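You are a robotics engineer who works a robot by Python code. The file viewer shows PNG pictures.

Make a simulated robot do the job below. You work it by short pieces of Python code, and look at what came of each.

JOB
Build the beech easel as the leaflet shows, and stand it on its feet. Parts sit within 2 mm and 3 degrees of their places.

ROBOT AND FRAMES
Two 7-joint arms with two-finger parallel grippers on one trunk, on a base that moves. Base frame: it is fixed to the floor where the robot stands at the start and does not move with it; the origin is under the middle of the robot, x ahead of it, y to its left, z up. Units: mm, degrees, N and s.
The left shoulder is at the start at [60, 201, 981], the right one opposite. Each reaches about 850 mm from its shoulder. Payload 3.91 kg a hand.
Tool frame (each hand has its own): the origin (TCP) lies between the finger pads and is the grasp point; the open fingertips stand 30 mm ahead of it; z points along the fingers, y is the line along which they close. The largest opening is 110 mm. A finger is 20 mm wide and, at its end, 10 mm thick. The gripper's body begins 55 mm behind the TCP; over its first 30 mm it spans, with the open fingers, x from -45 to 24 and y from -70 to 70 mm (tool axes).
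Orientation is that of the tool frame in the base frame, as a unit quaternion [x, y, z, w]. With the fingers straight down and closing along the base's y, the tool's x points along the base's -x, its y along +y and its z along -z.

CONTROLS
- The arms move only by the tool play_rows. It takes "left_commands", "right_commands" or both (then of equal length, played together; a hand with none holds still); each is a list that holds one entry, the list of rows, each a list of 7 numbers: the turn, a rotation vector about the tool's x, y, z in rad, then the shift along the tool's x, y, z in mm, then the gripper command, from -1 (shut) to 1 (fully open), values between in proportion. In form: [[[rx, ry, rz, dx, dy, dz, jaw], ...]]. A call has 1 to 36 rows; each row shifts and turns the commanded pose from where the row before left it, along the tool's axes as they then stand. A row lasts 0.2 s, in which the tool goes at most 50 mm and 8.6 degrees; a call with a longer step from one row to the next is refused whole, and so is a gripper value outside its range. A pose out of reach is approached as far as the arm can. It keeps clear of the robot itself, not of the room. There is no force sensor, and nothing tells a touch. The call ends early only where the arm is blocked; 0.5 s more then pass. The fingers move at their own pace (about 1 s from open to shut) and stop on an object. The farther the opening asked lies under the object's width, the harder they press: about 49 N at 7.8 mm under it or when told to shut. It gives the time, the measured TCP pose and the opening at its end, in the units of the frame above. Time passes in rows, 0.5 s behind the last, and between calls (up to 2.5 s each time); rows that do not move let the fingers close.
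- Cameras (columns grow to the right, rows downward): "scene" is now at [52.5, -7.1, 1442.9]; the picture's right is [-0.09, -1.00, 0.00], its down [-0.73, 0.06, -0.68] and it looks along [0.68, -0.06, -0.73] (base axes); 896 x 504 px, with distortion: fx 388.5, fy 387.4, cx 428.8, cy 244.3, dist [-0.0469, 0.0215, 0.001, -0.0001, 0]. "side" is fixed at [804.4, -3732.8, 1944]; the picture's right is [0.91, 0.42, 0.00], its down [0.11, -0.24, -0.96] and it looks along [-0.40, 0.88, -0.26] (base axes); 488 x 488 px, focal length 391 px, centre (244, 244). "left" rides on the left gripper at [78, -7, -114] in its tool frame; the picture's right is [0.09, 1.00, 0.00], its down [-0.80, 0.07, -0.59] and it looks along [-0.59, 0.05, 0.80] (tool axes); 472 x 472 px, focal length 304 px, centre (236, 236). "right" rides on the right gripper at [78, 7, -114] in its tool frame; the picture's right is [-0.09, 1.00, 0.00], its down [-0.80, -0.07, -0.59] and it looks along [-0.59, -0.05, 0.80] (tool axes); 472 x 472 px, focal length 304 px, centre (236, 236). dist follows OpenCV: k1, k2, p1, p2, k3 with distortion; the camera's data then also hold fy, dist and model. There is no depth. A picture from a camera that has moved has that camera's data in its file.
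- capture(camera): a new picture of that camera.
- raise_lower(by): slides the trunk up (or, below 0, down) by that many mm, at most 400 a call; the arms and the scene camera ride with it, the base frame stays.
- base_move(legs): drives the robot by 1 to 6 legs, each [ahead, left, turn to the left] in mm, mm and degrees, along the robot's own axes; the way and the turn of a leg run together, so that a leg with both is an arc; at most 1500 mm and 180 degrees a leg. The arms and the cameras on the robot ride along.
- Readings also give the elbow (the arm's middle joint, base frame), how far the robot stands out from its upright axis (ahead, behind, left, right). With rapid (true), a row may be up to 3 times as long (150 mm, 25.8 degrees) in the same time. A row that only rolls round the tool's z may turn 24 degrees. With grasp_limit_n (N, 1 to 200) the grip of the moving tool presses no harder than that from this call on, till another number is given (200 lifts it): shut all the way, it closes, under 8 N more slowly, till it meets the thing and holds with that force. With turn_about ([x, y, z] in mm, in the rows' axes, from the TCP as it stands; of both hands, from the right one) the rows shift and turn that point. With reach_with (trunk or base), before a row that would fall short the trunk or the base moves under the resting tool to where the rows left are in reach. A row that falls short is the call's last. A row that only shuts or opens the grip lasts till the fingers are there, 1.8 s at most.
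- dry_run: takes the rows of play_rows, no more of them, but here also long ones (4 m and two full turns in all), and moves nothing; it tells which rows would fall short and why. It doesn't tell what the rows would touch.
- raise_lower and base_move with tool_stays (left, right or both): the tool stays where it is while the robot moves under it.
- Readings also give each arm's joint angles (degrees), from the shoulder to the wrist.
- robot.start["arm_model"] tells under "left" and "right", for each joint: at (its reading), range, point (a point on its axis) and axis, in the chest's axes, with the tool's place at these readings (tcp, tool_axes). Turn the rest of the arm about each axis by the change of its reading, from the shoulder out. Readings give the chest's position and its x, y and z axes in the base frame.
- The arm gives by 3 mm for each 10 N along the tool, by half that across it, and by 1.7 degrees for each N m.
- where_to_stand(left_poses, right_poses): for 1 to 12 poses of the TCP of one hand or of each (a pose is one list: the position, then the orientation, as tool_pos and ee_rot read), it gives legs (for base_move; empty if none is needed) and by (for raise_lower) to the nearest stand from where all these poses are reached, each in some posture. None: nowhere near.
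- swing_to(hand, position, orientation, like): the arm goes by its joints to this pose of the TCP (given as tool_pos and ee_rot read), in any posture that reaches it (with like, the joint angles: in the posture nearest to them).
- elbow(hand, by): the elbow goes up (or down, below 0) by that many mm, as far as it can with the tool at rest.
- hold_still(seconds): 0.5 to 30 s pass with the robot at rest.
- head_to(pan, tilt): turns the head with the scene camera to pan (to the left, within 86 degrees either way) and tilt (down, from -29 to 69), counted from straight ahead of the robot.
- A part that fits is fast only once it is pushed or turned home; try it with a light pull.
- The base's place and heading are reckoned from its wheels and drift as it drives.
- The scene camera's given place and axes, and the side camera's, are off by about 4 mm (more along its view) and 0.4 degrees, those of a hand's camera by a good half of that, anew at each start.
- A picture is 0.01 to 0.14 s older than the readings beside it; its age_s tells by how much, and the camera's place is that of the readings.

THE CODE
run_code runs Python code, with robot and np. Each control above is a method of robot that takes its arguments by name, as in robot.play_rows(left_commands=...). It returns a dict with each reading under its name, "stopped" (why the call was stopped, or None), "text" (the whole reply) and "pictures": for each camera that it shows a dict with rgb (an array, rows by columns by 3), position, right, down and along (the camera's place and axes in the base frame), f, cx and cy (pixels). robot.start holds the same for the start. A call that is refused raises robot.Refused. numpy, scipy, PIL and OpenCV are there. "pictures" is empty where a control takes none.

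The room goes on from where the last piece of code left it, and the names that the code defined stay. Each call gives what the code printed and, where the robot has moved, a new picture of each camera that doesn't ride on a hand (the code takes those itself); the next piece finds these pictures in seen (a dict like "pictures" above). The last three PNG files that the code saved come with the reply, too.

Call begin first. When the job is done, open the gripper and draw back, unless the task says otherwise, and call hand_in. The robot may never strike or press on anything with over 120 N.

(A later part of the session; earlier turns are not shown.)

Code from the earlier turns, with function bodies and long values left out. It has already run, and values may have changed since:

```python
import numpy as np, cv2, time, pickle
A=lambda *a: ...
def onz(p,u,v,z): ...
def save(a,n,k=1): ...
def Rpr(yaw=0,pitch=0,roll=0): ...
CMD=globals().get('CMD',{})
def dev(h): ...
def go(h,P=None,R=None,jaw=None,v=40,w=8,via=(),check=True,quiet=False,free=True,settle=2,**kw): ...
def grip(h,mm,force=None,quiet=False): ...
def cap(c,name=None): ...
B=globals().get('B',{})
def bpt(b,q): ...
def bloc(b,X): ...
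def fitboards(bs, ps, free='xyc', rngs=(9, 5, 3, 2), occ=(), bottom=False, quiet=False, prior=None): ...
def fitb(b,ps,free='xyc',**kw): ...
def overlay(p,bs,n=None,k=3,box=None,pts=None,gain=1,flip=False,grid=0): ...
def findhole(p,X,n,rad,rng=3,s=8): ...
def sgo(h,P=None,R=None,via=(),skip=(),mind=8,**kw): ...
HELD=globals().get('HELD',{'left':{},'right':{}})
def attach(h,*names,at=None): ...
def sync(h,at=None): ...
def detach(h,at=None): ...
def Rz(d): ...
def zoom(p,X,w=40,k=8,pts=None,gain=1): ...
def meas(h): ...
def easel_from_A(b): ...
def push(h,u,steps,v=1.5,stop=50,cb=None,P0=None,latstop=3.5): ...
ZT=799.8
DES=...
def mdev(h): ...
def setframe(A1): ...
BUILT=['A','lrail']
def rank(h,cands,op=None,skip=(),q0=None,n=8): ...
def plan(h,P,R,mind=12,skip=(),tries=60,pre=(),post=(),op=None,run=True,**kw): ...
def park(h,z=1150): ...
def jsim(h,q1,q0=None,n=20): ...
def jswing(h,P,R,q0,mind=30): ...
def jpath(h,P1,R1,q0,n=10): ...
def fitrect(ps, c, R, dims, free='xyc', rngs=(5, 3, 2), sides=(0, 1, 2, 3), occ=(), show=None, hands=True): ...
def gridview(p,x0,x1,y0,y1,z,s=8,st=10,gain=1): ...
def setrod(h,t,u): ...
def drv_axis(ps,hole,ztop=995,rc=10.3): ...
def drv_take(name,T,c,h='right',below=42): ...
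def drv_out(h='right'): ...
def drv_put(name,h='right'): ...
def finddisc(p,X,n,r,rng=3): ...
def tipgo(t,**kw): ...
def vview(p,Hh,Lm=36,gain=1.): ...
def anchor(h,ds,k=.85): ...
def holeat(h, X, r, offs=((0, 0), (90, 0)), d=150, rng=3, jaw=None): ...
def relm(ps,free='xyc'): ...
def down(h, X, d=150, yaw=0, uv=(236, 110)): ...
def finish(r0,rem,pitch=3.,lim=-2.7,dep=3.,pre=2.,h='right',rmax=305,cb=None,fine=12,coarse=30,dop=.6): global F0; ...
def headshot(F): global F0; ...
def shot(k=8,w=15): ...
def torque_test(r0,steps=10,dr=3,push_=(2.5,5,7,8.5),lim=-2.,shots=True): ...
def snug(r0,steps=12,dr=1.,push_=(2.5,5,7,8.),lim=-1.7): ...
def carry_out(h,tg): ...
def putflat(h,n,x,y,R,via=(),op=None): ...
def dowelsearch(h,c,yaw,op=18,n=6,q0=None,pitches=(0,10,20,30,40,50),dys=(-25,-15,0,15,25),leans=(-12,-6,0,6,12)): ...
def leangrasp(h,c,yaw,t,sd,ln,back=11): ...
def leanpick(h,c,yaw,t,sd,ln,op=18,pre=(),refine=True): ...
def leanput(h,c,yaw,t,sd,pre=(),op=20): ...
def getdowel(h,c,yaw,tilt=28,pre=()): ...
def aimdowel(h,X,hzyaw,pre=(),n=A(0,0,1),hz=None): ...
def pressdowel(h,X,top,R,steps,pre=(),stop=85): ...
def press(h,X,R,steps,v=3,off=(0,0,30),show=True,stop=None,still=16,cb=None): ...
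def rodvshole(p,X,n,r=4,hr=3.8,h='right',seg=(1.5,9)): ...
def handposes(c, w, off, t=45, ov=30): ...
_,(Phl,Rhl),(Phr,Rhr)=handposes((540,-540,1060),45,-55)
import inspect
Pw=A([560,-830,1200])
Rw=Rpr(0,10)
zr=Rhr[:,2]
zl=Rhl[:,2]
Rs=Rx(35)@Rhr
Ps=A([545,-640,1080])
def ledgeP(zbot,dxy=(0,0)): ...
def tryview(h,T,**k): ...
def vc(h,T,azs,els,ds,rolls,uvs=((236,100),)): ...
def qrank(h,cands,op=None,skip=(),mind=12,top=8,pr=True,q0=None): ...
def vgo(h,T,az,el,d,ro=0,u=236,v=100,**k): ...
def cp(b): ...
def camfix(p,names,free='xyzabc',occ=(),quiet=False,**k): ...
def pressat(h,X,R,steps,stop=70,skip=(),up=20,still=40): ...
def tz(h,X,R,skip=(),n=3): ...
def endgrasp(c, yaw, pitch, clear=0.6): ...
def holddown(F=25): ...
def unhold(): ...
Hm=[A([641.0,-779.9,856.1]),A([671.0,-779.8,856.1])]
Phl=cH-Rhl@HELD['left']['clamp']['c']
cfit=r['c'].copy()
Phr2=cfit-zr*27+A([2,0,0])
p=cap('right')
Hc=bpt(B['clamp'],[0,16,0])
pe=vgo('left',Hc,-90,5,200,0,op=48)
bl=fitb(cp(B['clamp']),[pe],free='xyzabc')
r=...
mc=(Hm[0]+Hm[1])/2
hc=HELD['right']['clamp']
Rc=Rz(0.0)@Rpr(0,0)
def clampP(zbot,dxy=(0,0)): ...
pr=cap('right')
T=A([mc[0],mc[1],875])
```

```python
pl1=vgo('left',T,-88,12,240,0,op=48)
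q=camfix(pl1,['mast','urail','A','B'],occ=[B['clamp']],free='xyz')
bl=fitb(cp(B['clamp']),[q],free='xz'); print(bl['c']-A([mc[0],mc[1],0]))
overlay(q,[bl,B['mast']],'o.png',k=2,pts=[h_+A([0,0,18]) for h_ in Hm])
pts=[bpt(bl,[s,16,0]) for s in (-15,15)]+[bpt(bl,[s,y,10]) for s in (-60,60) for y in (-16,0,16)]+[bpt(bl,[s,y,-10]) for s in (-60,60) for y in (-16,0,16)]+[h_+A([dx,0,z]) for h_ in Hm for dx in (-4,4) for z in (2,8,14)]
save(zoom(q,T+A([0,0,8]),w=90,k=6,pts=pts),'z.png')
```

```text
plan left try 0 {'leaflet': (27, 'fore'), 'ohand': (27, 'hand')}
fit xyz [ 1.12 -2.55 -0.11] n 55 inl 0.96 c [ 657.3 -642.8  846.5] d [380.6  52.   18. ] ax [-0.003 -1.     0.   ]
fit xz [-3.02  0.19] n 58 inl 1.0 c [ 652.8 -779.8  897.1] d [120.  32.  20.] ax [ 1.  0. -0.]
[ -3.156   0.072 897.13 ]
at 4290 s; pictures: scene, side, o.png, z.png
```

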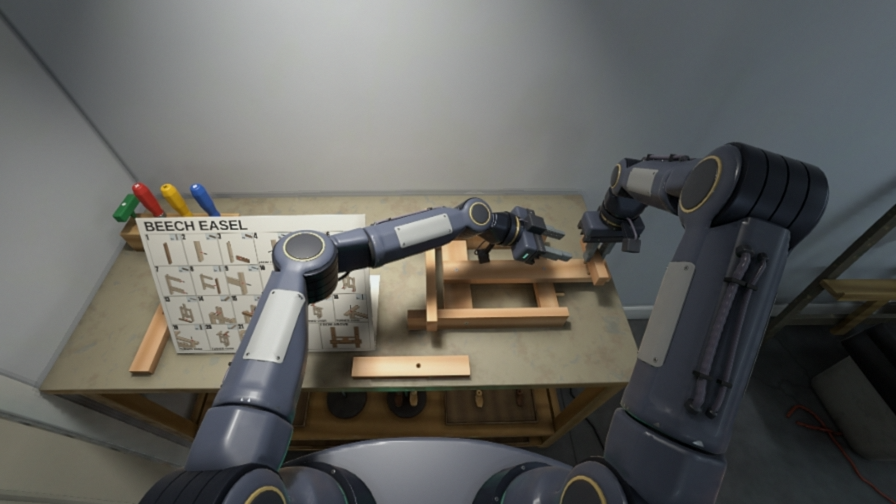

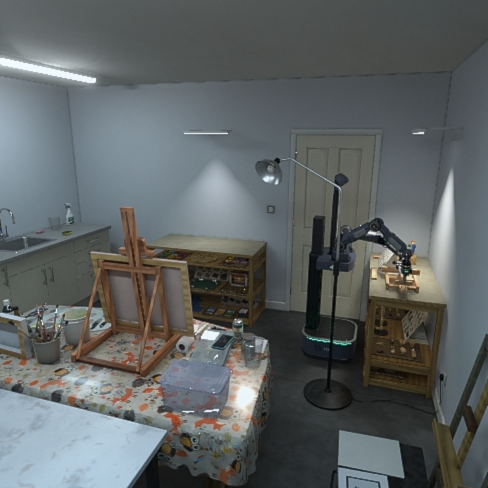

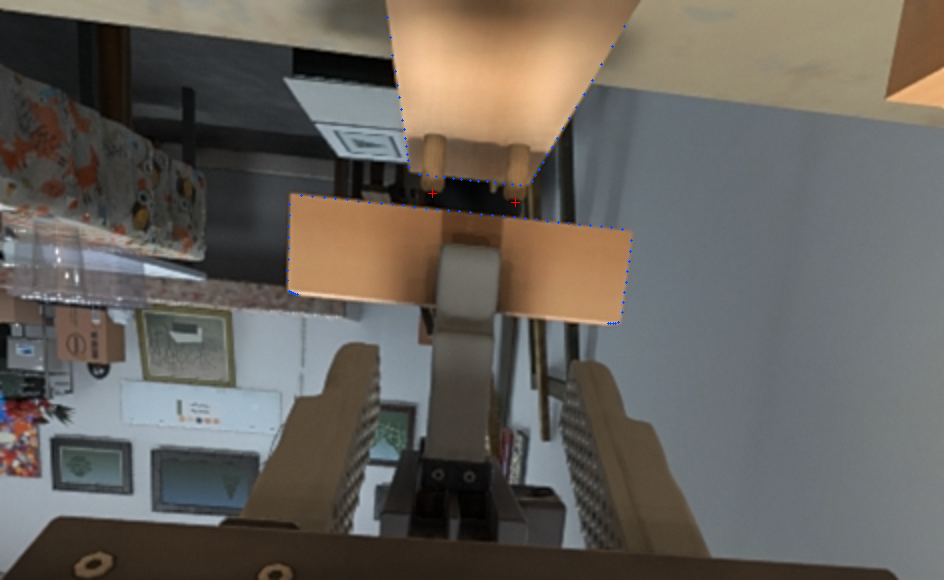

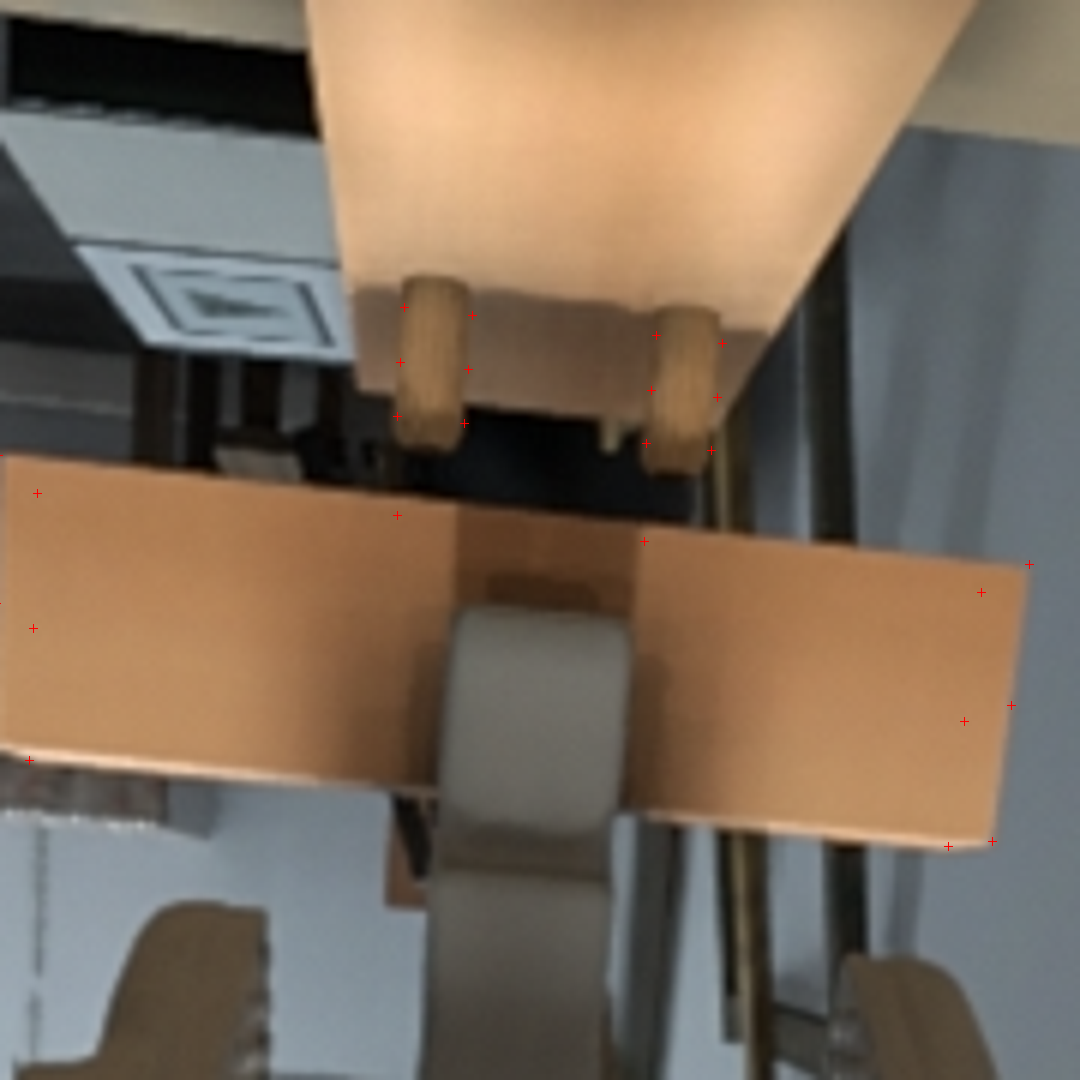

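```python
dxy=A([2.5,0])
go('right',clampP(878,dxy),Rc,v=5)
HELD['right']['clamp']['c'][0]+=2.5
dxy=A([0.,0]); sync('right'); print(B['clamp']['c'])
pl1=cap('left')
pl2=vgo('left',T,-32,12,245,-25,op=48)
pr=cap('right')
qs=[camfix(p,['mast','urail','A','B'],occ=[B['clamp']],free='xyz') for p in (pl1,pl2,pr)]
for sub in (qs[:2],qs[::2],qs):
    bl=fitb(cp(B['clamp']),sub,free='xyzc',occ=[B['mast']]); print(bl['c']-A([mc[0],mc[1],0]))
pts=[bpt(bl,[s,y,t]) for s in (-60,60) for y in (-16,0,16) for t in (-10,10)]+[h_+A([dx*0.53,dx*0.85,z]) for h_ in Hm for dx in (-4,4) for z in (2,8,14)]
save(zoom(qs[1],T+A([0,0,8]),w=90,k=6,pts=pts),'z.png')
overlay(qs[1],[bl,B['mast'],B['urail']],'o.png',k=2)
```

```text
right at [ 659.3 -779.7  921.1] err [-1.2  0.1 -0. ] rot [0.1 0.1 0.1] open 18.7 elb [ 421. -718. 1323.] 
[ 655.807 -779.801  893.965]
plan left try 0 {'ohand': (23, 'hand')}
fit xyz [ 1.16 -2.54 -0.21] n 54 inl 0.94 c [ 657.4 -642.8  846.4] d [380.6  52.   18. ] ax [-0.003 -1.     0.   ]
fit xyz [ 3.05 -1.5   0.44] n 144 inl 1.0 c [ 659.3 -641.7  847.1] d [380.6  52.   18. ] ax [-0.003 -1.     0.   ]
fit xyz [ 2.41  0.38 -2.51] n 114 inl 0.97 c [ 658.6 -639.9  844.1] d [380.6  52.   18. ] ax [-0.003 -1.     0.   ]
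fit xyzc [-0.27 -0.18  1.19 -0.16] n 145 inl 0.98 c [ 655.5 -780.   895.2] d [120.  32.  20.] ax [ 1.    -0.003 -0.   ]
[ -0.465  -0.13  895.151]
fit xyzc [-0.19 -0.75  0.86 -0.03] n 111 inl 0.99 c [ 655.6 -780.5  894.8] d [120.  32.  20.] ax [ 1. -0. -0.]
[ -0.382  -0.697 894.826]
fit xyzc [-0.1  -0.7   1.09 -0.02] n 195 inl 0.97 c [ 655.7 -780.5  895.1] d [120.  32.  20.] ax [ 1. -0. -0.]
[ -0.288  -0.651 895.052]
at 4293 s; pictures: scene, side, z.png, o.png
```

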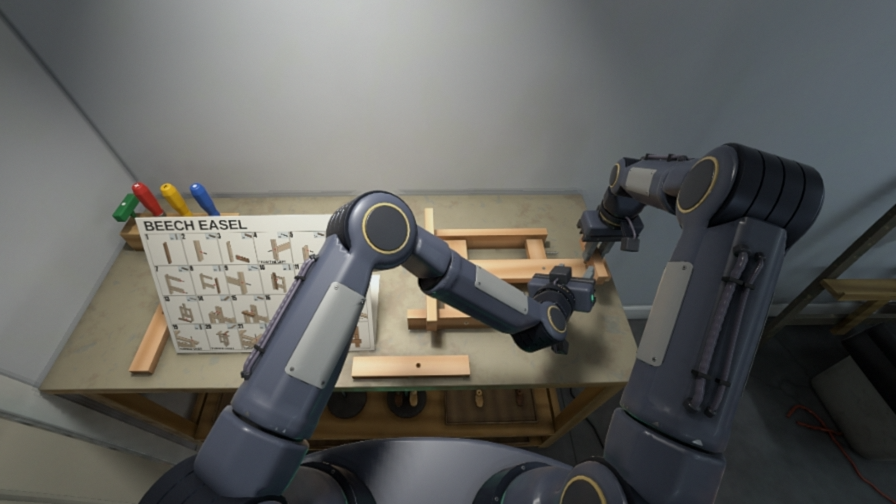

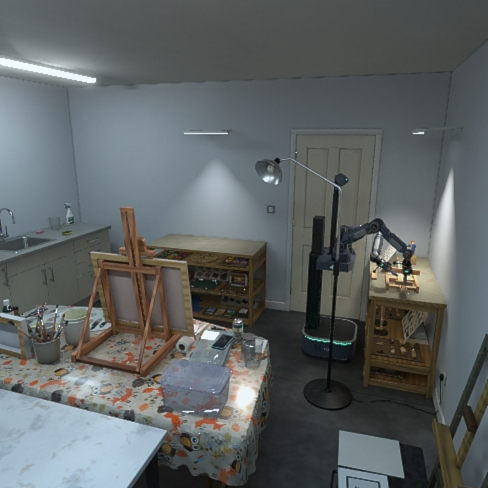

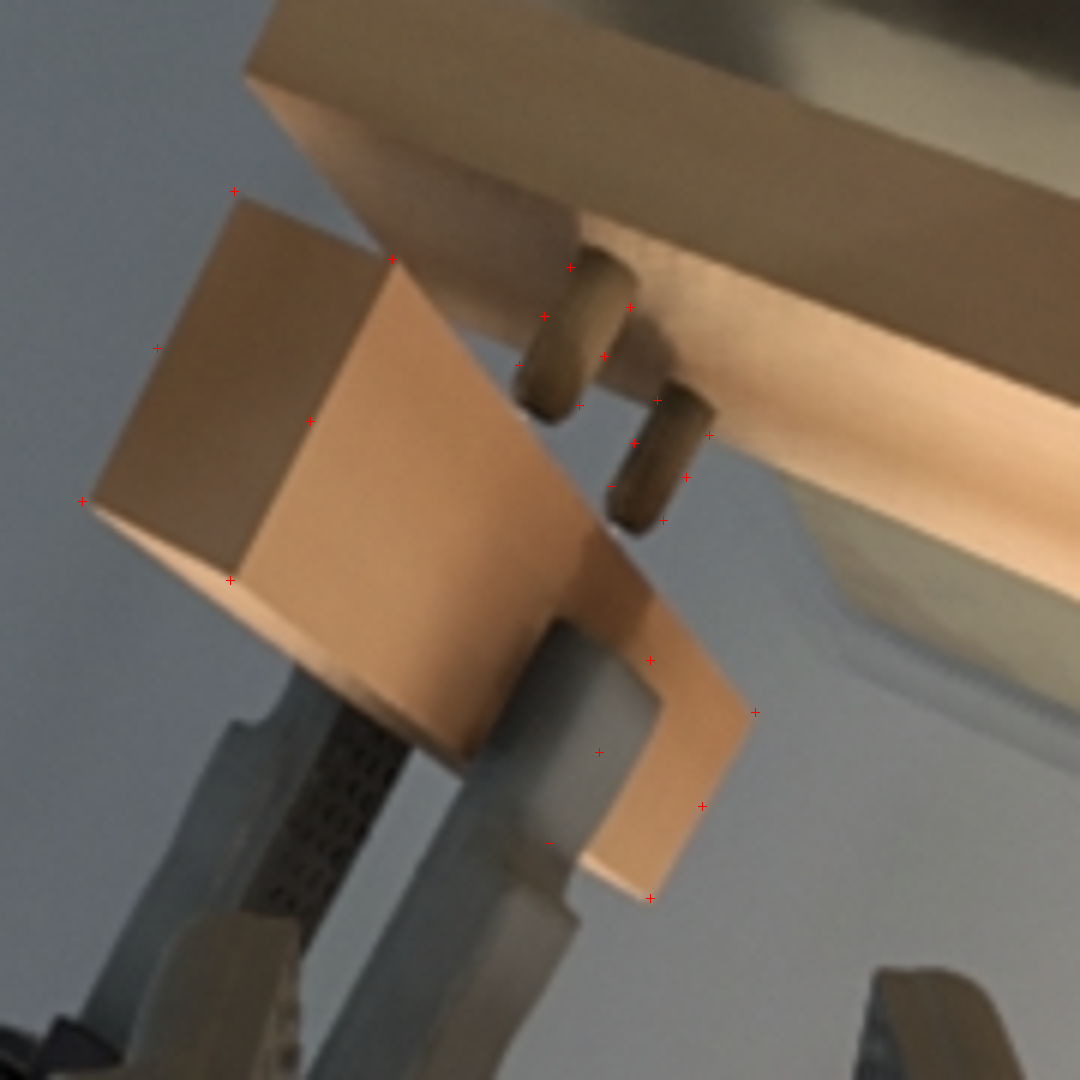

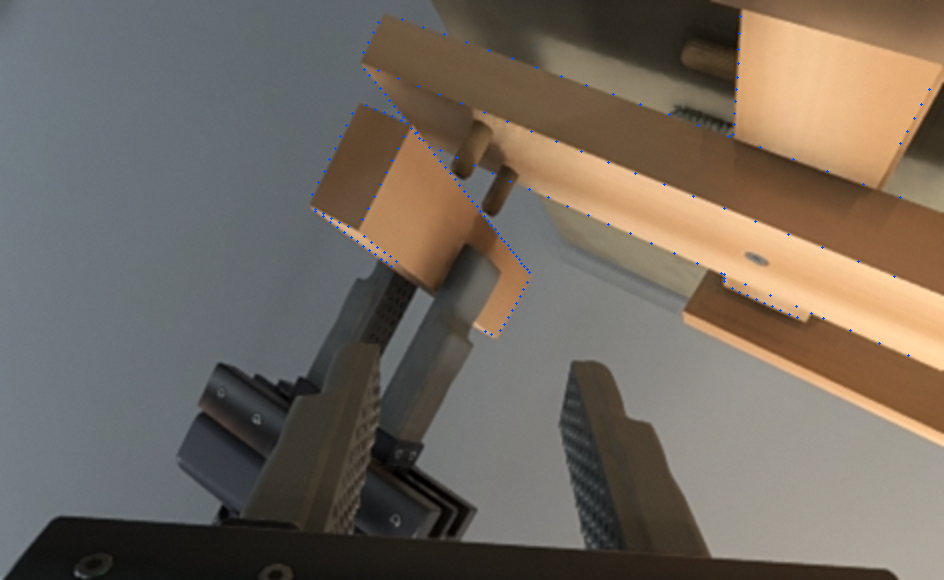

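```python
go('left',CMD['left'][0]+A([-20,30,90]),CMD['left'][1],v=30,quiet=True)
grip('left',0)
holddown(32)
P0=clampP(878)+A([0.2,0.3,0])
go('right',P0,Rc,v=5)
r=push('right',A([0,0,-1.]),(3,5,7,9,11,13,16,19,22,25,28,31),v=2,stop=55,P0=P0)
sync('right'); p=cap('right'); save(p['rgb'],'o.png',2)
```

```text
left opening 0.2 dev [ 0.6 -0.   0.1] [0.1 0.2 0.1]
plan left try 0 {}
left at [ 656.2 -490.3  890. ] err [ 0.2  1.7 -1. ] rot [0.5 0.1 0. ] open 0.2 elb [ 415. -388. 1270.] DEVIATES
left at [ 656.9 -490.5  885.6] err [0.9 1.5 9.2] rot [ 0.1 -0.1  0. ] open 0.2 elb [ 415. -388. 1265.] 
right at [ 659.4 -780.2  922.2] err [-1.3 -0.7  1.1] rot [0.1 0.1 0.1] open 18.7 elb [ 420. -718. 1321.] 
cmd 3.0 went 2.6 F~1 lat [-0.8 -0.8  0. ] rot [0.1 0.1 0.1] 18.7
cmd 5.0 went 4.9 F~0 lat [-1.1  0.2  0. ] rot [0.1 0.1 0.1] 18.7
cmd 7.0 went 5.7 F~4 lat [-0.7  0.4  0. ] rot [0.  0.1 0.1] 18.7
cmd 9.0 went 8.3 F~2 lat [-1.4  0.6  0. ] rot [-0.   0.2  0.1] 18.7
cmd 11.0 went 8.7 F~8 lat [-0.7 -0.7  0. ] rot [ 0.1 -0.1 -0.2] 18.7
cmd 13.0 went 8.8 F~14 lat [-0.7 -0.7  0. ] rot [ 0.  -0.1 -0.2] 18.7
cmd 16.0 went 10.3 F~19 lat [-0.6 -0.5  0. ] rot [-0.   0.1 -0.1] 18.7
cmd 19.0 went 10.9 F~27 lat [-0.3 -0.3  0. ] rot [ 0.   0.2 -0.2] 18.7
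cmd 22.0 went 11.2 F~36 lat [-1.4 -1.1  0. ] rot [ 0.   0.2 -0.2] 18.7
cmd 25.0 went 12.1 F~43 lat [ 0.5 -1.2  0. ] rot [ 0.   0.3 -0.1] 18.7
cmd 28.0 went 13.4 F~49 lat [ 0.4 -0.5  0. ] rot [-0.   0.3 -0.2] 18.7
cmd 31.0 went 14.5 F~55 lat [-0.6 -0.3  0. ] rot [-0.1  0.2 -0.2] 18.7
at 4313 s; pictures: scene, side, o.png
```

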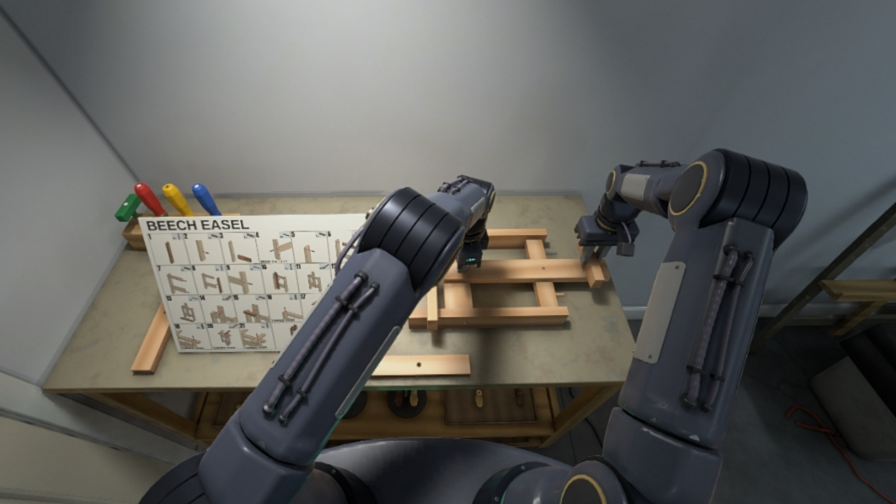

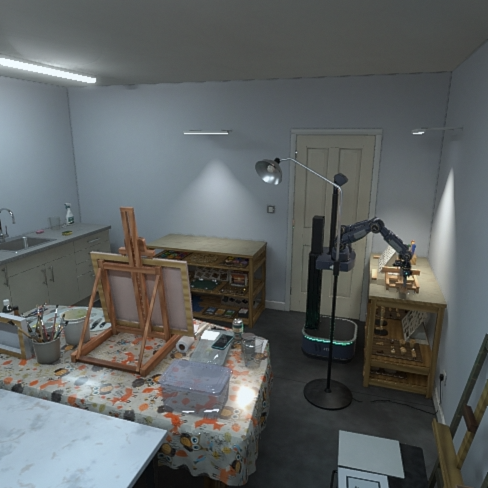

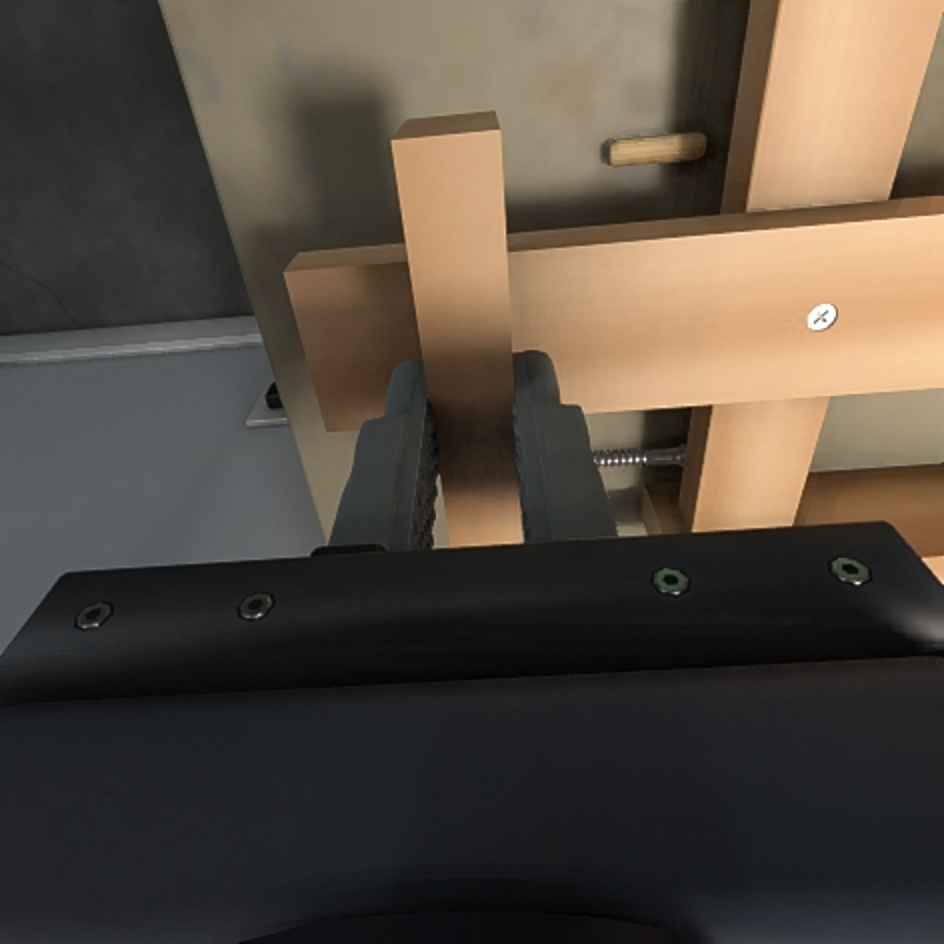

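```python
Pm=meas('right'); Pm=Pm[0] if isinstance(Pm,tuple) else Pm
go('right',A([P0[0],P0[1],Pm[2]]),Rc,v=8,free=False)
grip('right',38); detach('right')
B['clamp']['c']=A([mc[0],mc[1],856+16+8.5]); B['clamp']['R']=A([[1,0,0],[0,0,1],[0,-1,0.]])
for n in ('d0','d1'): B.pop(n,None)
go('right',A([P0[0],P0[1],950]),Rc,v=20); grip('right',0)
topc=856+32+8.5
for s in (-1,1):
    print(s); r=pressat('right',A([mc[0]+1+s*30,mc[1],topc]),Rc,(-2,2,6,10,13,16,19),stop=58,skip=('clamp',),up=6)
```

```text
right at [ 660.3 -779.3  906.8] err [-0.4  0.3  0.1] rot [-0.1  0.2 -0.1] open 18.7 elb [ 424. -718. 1311.] 
right opening 38.0 dev [ 0.1 -1.   1.1] [ 0.1 -0.  -0.3]
right at [ 660.8 -780.7  950.5] err [ 0.1 -1.2  0.5] rot [ 0.1 -0.1 -0.3] open 38.0 elb [ 410. -715. 1335.] 
right opening 0.2 dev [-0.4 -1.1 -1. ] [ 0.1  0.  -0.2]
-1
cmd -2.0 went -1.9 F~-0 lat [0.7 0.4]
cmd 2.0 went -1.7 F~12 lat [0.1 0.7]
cmd 6.0 went -1.6 F~25 lat [0.1 0.7]
cmd 10.0 went -1.3 F~38 lat [-0.   1.5]
cmd 13.0 went -1.2 F~47 lat [0.1 1.5]
cmd 16.0 went 0.2 F~53 lat [0.4 0.1]
cmd 19.0 went 1.1 F~60 lat [-0.2  0.5]
1
cmd -2.0 went -1.6 F~-1 lat [-0.7 -0.2]
cmd 2.0 went 1.2 F~3 lat [ 0.4 -0. ]
cmd 6.0 went 1.3 F~16 lat [-0.1  0.7]
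cmd 10.0 went 1.5 F~28 lat [-0.1  0.8]
cmd 13.0 went 1.5 F~38 lat [-0.2  0.8]
cmd 16.0 went 1.6 F~48 lat [-0.2  0.8]
cmd 19.0 went 2.1 F~56 lat [-0.1  0.3]
at 4334 s; pictures: scene, side
```

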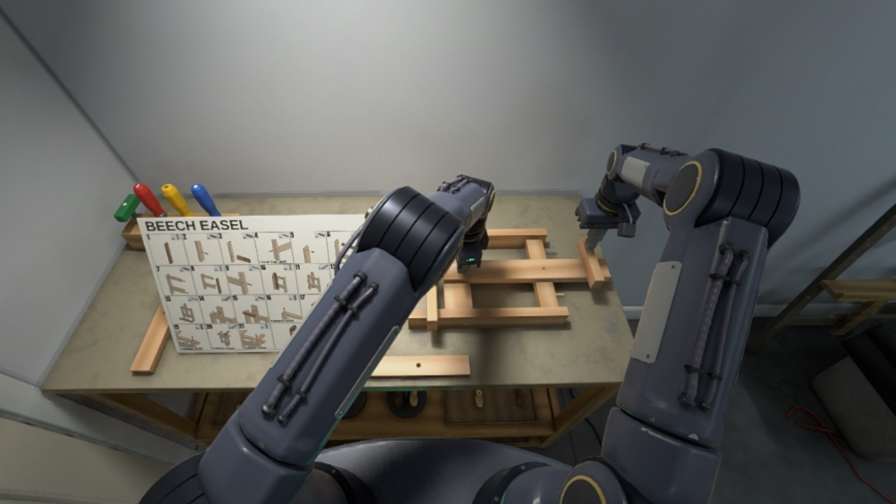

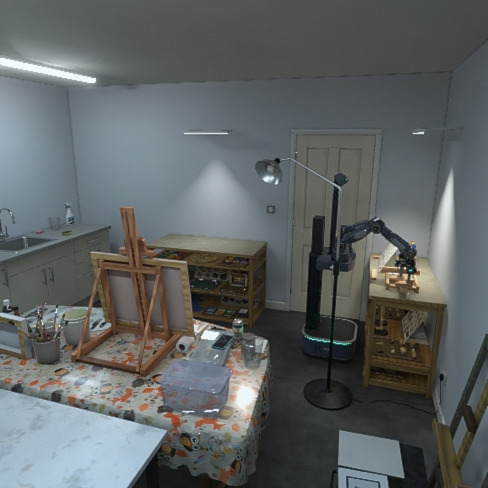

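```python
topc=896.5-2.0
for s in (-1,1):
    print(s,topc); r=pressat('right',A([mc[0]+1+s*30,mc[1],topc]),Rc,(-2,2,12,16,18,20,22,24),stop=66,skip=('clamp',),up=6)
    print(r)
    topc-=1.5
```

```text
-1 894.5
cmd -2.0 went -1.1 F~-3 lat [ 0.2 -0.3]
cmd 2.0 went -0.8 F~9 lat [ 0.2 -0.1]
cmd 12.0 went -1.7 F~46 lat [-0.5  0.1]
cmd 16.0 went -1.6 F~59 lat [-0.7 -0. ]
cmd 18.0 went -0.4 F~61 lat [-0.9  0.2]
cmd 20.0 went 0.6 F~65 lat [-0.5  0.1]
cmd 22.0 went -0.2 F~74 lat [-0.5 -0.8]
[(-2, np.float64(-1.0523831865561988), np.float64(-3.1587227114793377)), (2, np.float64(-0.7521619626322718), np.float64(9.17387320877424)), (12, np.float64(-1.7362731109369633), np.float64(45.78757703645655)), (16, np.float64(-1.5619276420117103), np.float64(58.539758806705706)), (18, np.float64(-0.3878235909369323), np.float64(61.29274530312311)), (20, np.float64(0.6167967975345618), np.float64(64.61067734155147)), (22, np.float64(-0.16613867805381233), np.float64(73.88712892684605))]
1 893.0
cmd -2.0 went -2.0 F~-0 lat [-1.  -0.3]
cmd 2.0 went -1.1 F~10 lat [1.  0.5]
cmd 12.0 went -1.0 F~43 lat [0.8 0.5]
cmd 16.0 went -1.4 F~58 lat [-0.1  0.1]
cmd 18.0 went -1.4 F~65 lat [-0.2  0.2]
cmd 20.0 went -1.4 F~71 lat [-0.2  0.2]
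[(-2, np.float64(-1.9829887323962794), np.float64(-0.05670422534573542)), (2, np.float64(-1.1243693879664534), np.float64(10.414564626554846)), (12, np.float64(-0.9722107540053457), np.float64(43.24070251335115)), (16, np.float64(-1.4061061926008733), np.float64(58.02035397533625)), (18, np.float64(-1.3593647732678846), np.float64(64.53121591089295)), (20, np.float64(-1.3744298411194222), np.float64(71.24809947039807))]
at 4349 s; pictures: scene, side
```

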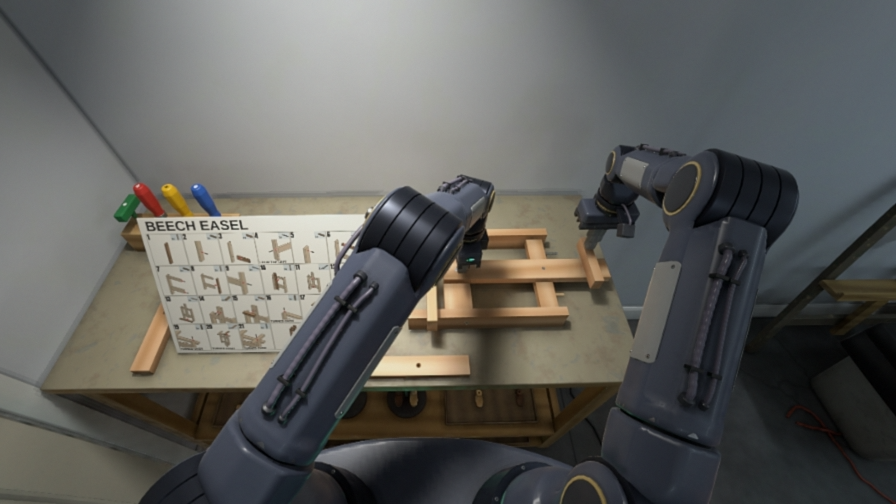

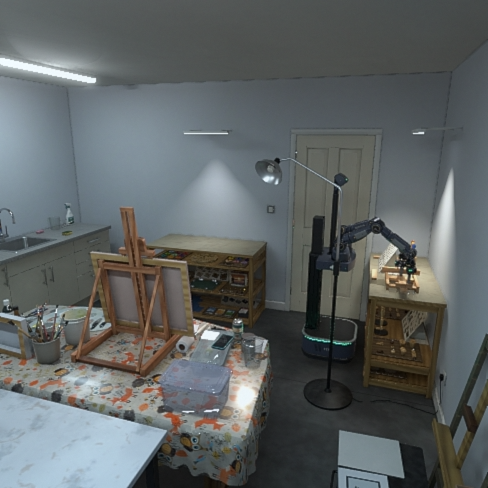

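```python
def zmeas(h):
    m=meas(h); return (m[0] if isinstance(m,tuple) else m)
def rock(X,R,F=68,h='right',up=5):
    # X: estimated contact point of the fingertips
    P=X-R@A([0,0,30.])
    go(h,P+A([0,0,up]),R,v=25,quiet=True)
    go(h,P-A([0,0,4]),R,v=6,quiet=True,free=False); z0=zmeas(h)[2]
    tgt=A([P[0],P[1],z0-0.3*F+3])
    r=go(h,tgt,R,v=4,quiet=True,free=False); z1=zmeas(h)[2]
    tgt=A([P[0],P[1],min(z1,z0)-0.3*F])
    r=go(h,tgt,R,v=2,quiet=True,free=False); m=zmeas(h); z2=m[2]
    Fm=(z2-tgt[2])/0.3
    go(h,A([P[0],P[1],z2+up+1]),R,v=20,quiet=True,free=False)
    return z0-30,z2-30,Fm,(r or {}).get('stopped')
topc=894.3
for s in (-1,1,-1,1):
    r=rock(A([mc[0]+1+s*58,mc[1],topc]),Rc,68); print(s,np.round(r[:3],1),r[3]); topc=r[1]
    if r[3]: break
```

```text
-1 [893.2 893.6  69.3] None
1 [894.2 893.   65.4] None
-1 [893.6 893.2  67.4] None
1 [893.6 892.7  67.7] None
at 4371 s; pictures: scene, side
```

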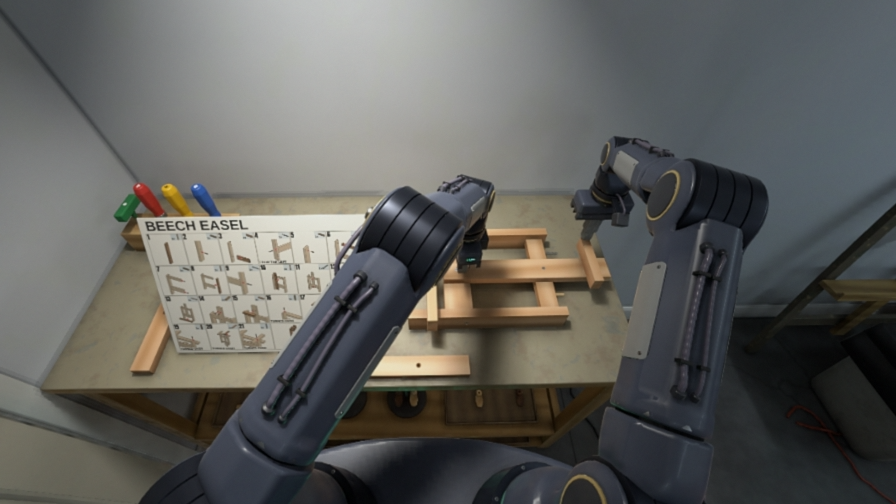

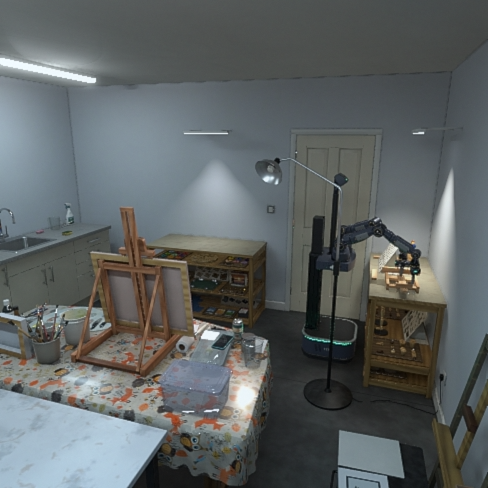

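```python
for s in (-1,1)*4:
    r=rock(A([mc[0]+1+s*58,mc[1],topc]),Rc,74); print(s,np.round(r[:3],1),r[3]); topc=r[1]
    if r[3]: break
print(dev('left'))
```

```text
-1 [892.9 892.2  73.6] None
1 [892.5 892.9  75.4] None
-1 [892.3 892.3  74.7] None
1 [892.2 892.2  74. ] None
-1 [892.3 891.3  76.4] None
1 [891.6 891.1  74.2] None
-1 [892.4 891.3  75.6] None
1 [891.4 890.8  73.8] None
(array([ 2. ,  1.9, 10.2]), array([-0.1, -0.1,  0. ]))
at 4417 s; pictures: scene, side
```

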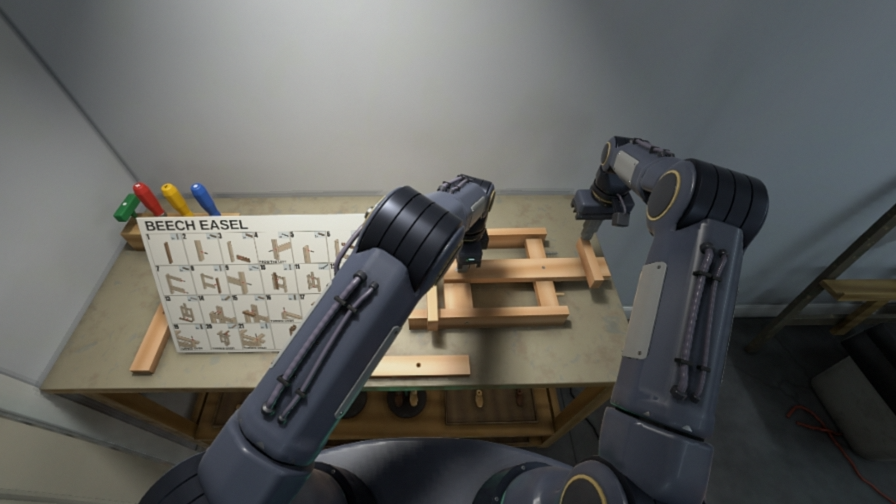

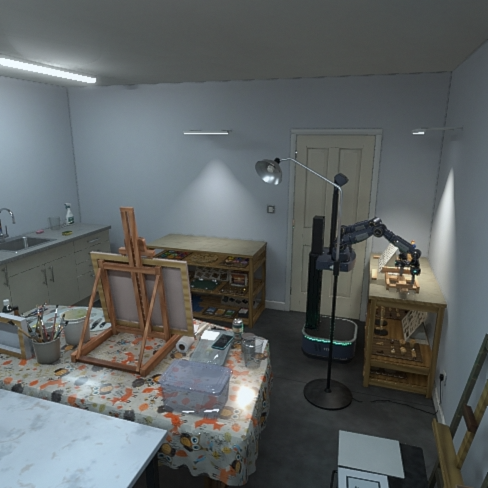

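```python
for s in (-1,1)*7:
    r=rock(A([mc[0]+1+s*58,mc[1],topc]),Rc,75); print(s,np.round(r[:3],1),r[3]); topc=r[1]
    if r[3]: break
print(dev('left'))
```

```text
-1 [891.3 890.8  74.6] None
1 [891.2 890.2  74.5] None
-1 [891.  890.1  77.2] None
1 [890.9 890.3  73.9] None
-1 [890.4 889.8  74.1] None
1 [890.6 889.6  74.8] None
-1 [890.4 889.3  74. ] None
1 [889.7 889.8  75.2] None
-1 [889.7 889.6  74.7] None
1 [890.1 889.3  74.9] None
-1 [890.  889.2  75.3] None
1 [889.9 888.4  75.2] None
-1 [889.  888.8  76.6] None
1 [888.9 888.3  73.1] None
(array([ 2. ,  1.8, 10.2]), array([ 0.1, -0.1,  0. ]))
at 4496 s; pictures: scene, side
```

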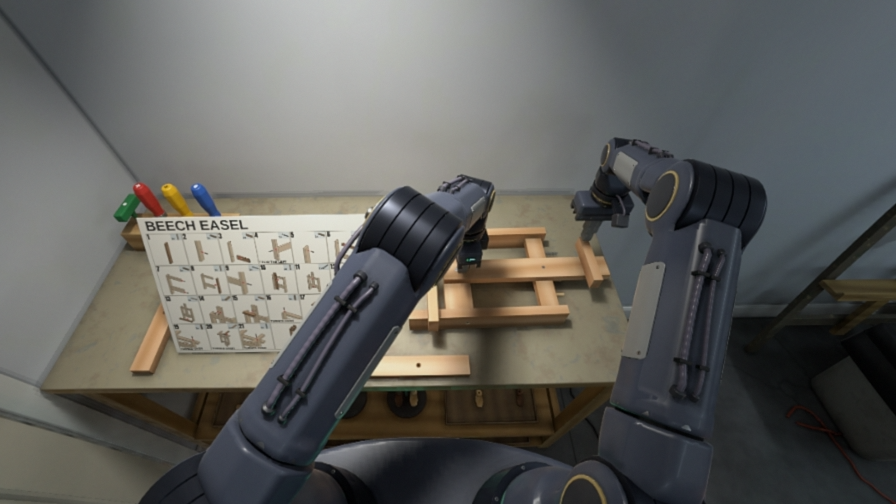

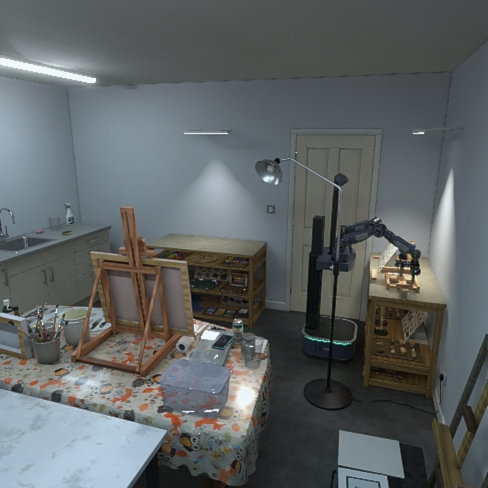

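```python
B['clamp']['c'][2]=856+16+0.7
go('right',A([mc[0],mc[1],960]),Rc,quiet=True)
grip('right',50)
pr=cap('right')
r=fitboards([cp(B[n]) for n in ('mast','urail','clamp','A','B')],[pr],free='xyc')
overlay(pr,[B[n] for n in ('mast','urail','clamp','A','B')],'o.png',k=2)
```

```text
right opening 50.3 dev [ 0.5 -1.4 -0.4] [ 0.1  0.  -0.1]
fit xyc [5.19 0.31 1.01] n 227 inl 0.93 c [ 661.4 -639.9  846.7] d [380.6  52.   18. ] ax [ 0.015 -1.     0.   ]
at 4499 s; pictures: scene, side, o.png
```

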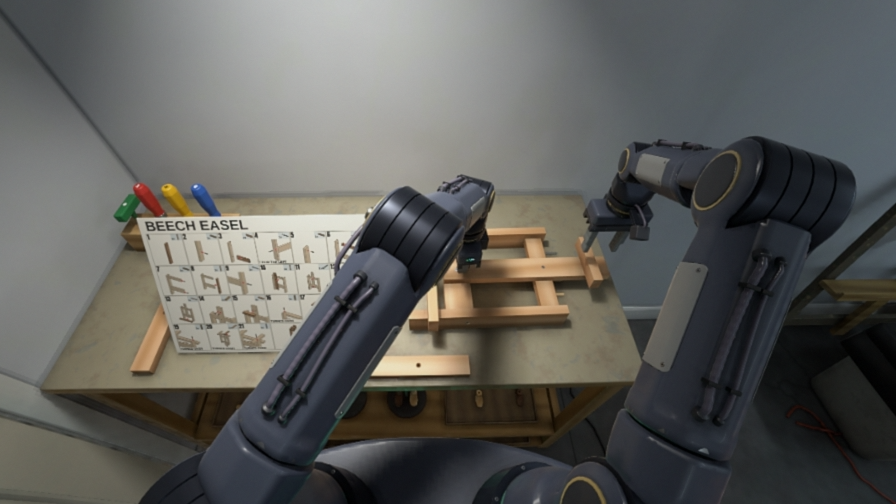

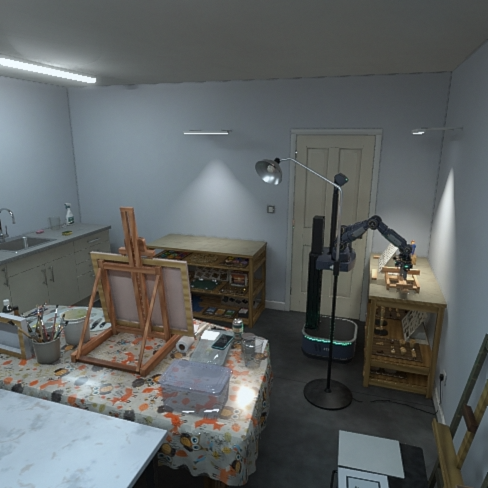

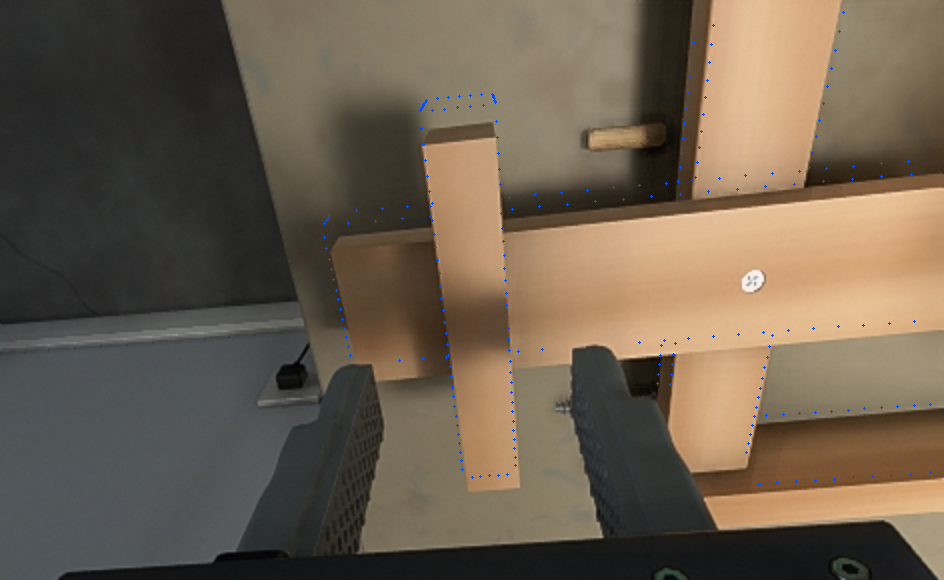

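```python
DES['clamp']={'c':A([99.65,-28.2-16,409.6]),'R':A([[-1.,0,0],[0,1,0],[0,0,-1]]),'d':A([120.,32,20])}
Eo,ER=easel_from_A(B['A']); print(ER.T@(B['clamp']['c']-Eo))
BUILT.append('clamp'); print(BUILT)
setframe(r[3]); print(B['clamp']['c'],B['mast']['c'],B['ledge']['c'])
grip('right',0)
cc=B['clamp']['c'].copy(); axc=B['clamp']['R'][:,0]*np.sign(B['clamp']['R'][0,0])
topc=888.7
for s in (-1,1)*5:
    X=cc+axc*s*56; X[2]=topc
    r=rock(X,Rc,75); print(s,np.round(r[:3],1),r[3]); topc=r[1]
    if r[3]: break
```

```text
[ 99.414 -45.246 409.815]
['A', 'lrail', 'urail', 'B', 'mast', 'ledge', 'clamp']
[ 663.413 -779.613  871.654] [ 661.386 -639.929  846.651] [ 658.155 -419.652  877.946]
right opening 0.2 dev [ 0.2 -1.  -0.5] [ 0.1  0.2 -0.1]
-1 [888.3 888.4  75.3] None
1 [889.2 887.9  72.8] None
-1 [889.4 888.4  75.3] None
1 [889.8 888.   72.5] None
-1 [889.2 888.4  74.4] None
1 [888.8 887.9  73.5] None
-1 [888.  887.8  74.7] None
1 [888.2 887.9  74.1] None
-1 [887.9 887.7  75. ] None
1 [887.8 887.2  75. ] None
at 4556 s; pictures: scene, side
```

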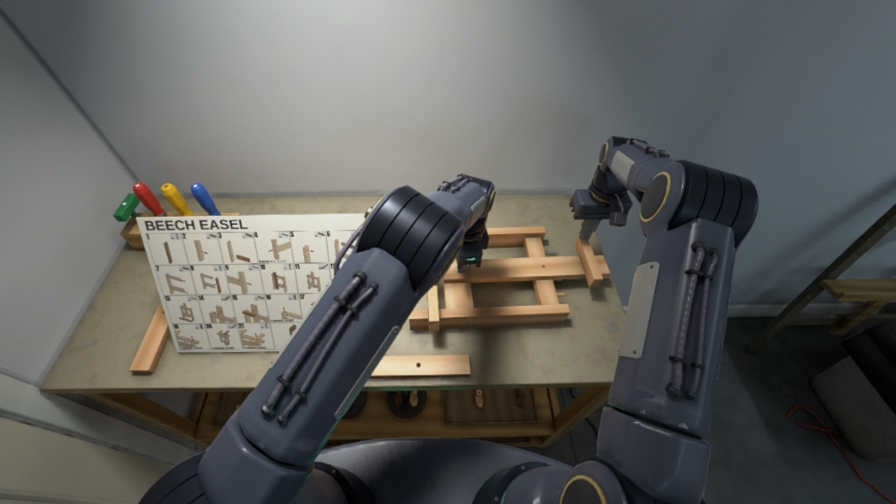

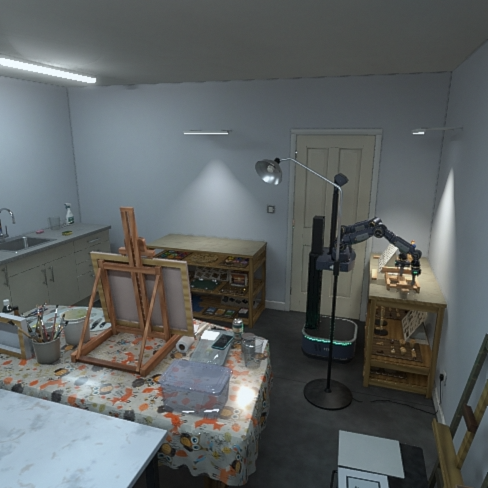

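```python
for s in (-1,1)*2:
    X=cc+axc*s*56; X[2]=topc
    r=rock(X,Rc,75); print(s,np.round(r[:3],1),r[3]); topc=r[1]
print('clamp',tz('right',A([cc[0],cc[1],887.8]),Rc,skip=('clamp',),n=4))
go('right',A([cc[0],-742,940]),Rc,quiet=True)
print('mast',tz('right',A([cc[0]-1,-742,856]),Rc,skip=('mast',),n=4))
go('right',A([cc[0],-742,1000]),Rc,quiet=True)
```

```text
-1 [887.8 887.1  74.9] None
1 [887.8 887.6  74.9] None
-1 [887.3 887.7  76.3] None
1 [887.7 887.5  75. ] None
clamp (array([887.88, 887.96, 887.68, 888.29]), np.float64(887.95))
mast (array([855.41, 856.11, 856.18, 856.49]), np.float64(856.05))
at 4598 s; pictures: scene, side
```

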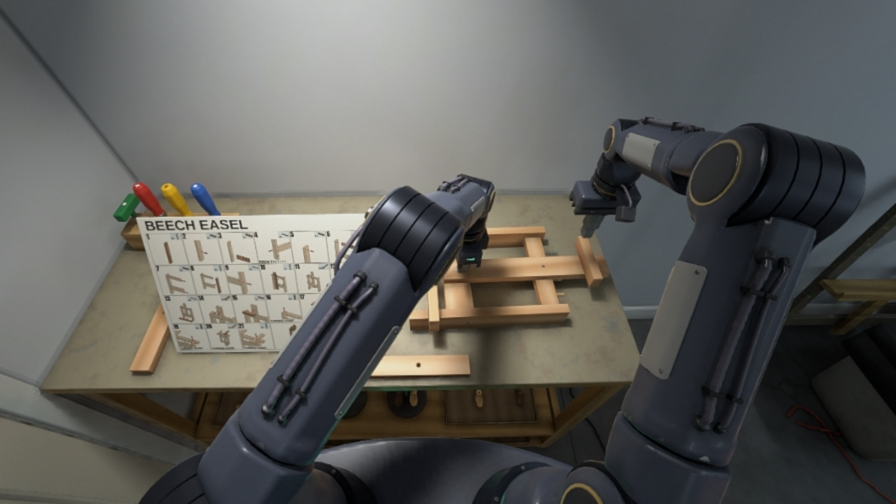

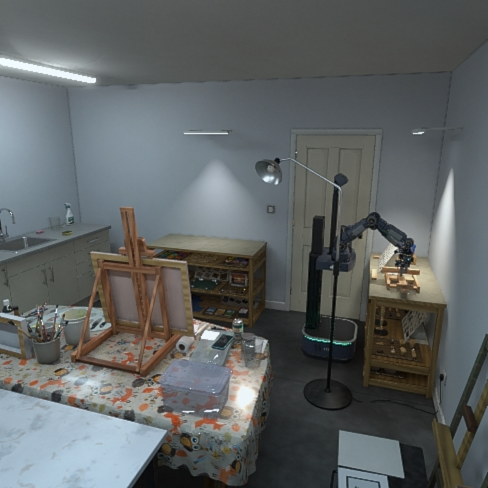

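```python
unhold()
plan('right',Pw,Rw)
grip('left',58)
Rl=Rpr(-90,0)
plan('left',A([451,-372,950]),Rl,op=58)
anchor('left',[mdev('left')],0.7)
p=cap('left'); pf1=p
b=fitb(cp(B['f1']),[p],free='xyc'); overlay(p,[b],'o.png',k=2)
r=findhole(p,A([451,-392,ZT+20]),A([0,0,1.]),3.5,rng=6); print(r[0],r[1],bloc(b,r[0]))
rank('left',[(y,A([445,y,ZT+33.5]),Rl) for y in (-378,-170)],op=58,skip=('table','f1'))
# floor behind: back-project side camera
ps=cap('side')
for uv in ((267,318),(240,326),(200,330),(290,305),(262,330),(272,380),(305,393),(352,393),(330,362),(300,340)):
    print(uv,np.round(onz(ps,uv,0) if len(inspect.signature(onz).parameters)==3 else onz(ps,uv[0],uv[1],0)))
```

```text
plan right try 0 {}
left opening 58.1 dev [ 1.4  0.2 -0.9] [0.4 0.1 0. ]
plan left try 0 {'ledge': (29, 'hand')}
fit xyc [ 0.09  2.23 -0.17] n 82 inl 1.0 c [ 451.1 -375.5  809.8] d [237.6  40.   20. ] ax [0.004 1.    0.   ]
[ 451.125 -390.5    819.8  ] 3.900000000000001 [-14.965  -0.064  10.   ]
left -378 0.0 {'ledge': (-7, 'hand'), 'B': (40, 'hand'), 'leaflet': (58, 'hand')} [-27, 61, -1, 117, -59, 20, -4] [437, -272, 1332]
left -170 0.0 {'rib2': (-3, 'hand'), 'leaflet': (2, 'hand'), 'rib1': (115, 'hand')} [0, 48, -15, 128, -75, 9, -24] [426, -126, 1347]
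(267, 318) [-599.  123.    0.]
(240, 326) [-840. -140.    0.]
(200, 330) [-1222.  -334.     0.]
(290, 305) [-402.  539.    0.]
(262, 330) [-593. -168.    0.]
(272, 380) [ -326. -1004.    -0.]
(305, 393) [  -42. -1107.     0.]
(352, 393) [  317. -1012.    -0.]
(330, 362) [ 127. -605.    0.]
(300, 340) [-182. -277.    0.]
at 4607 s; pictures: scene, side, o.png
```

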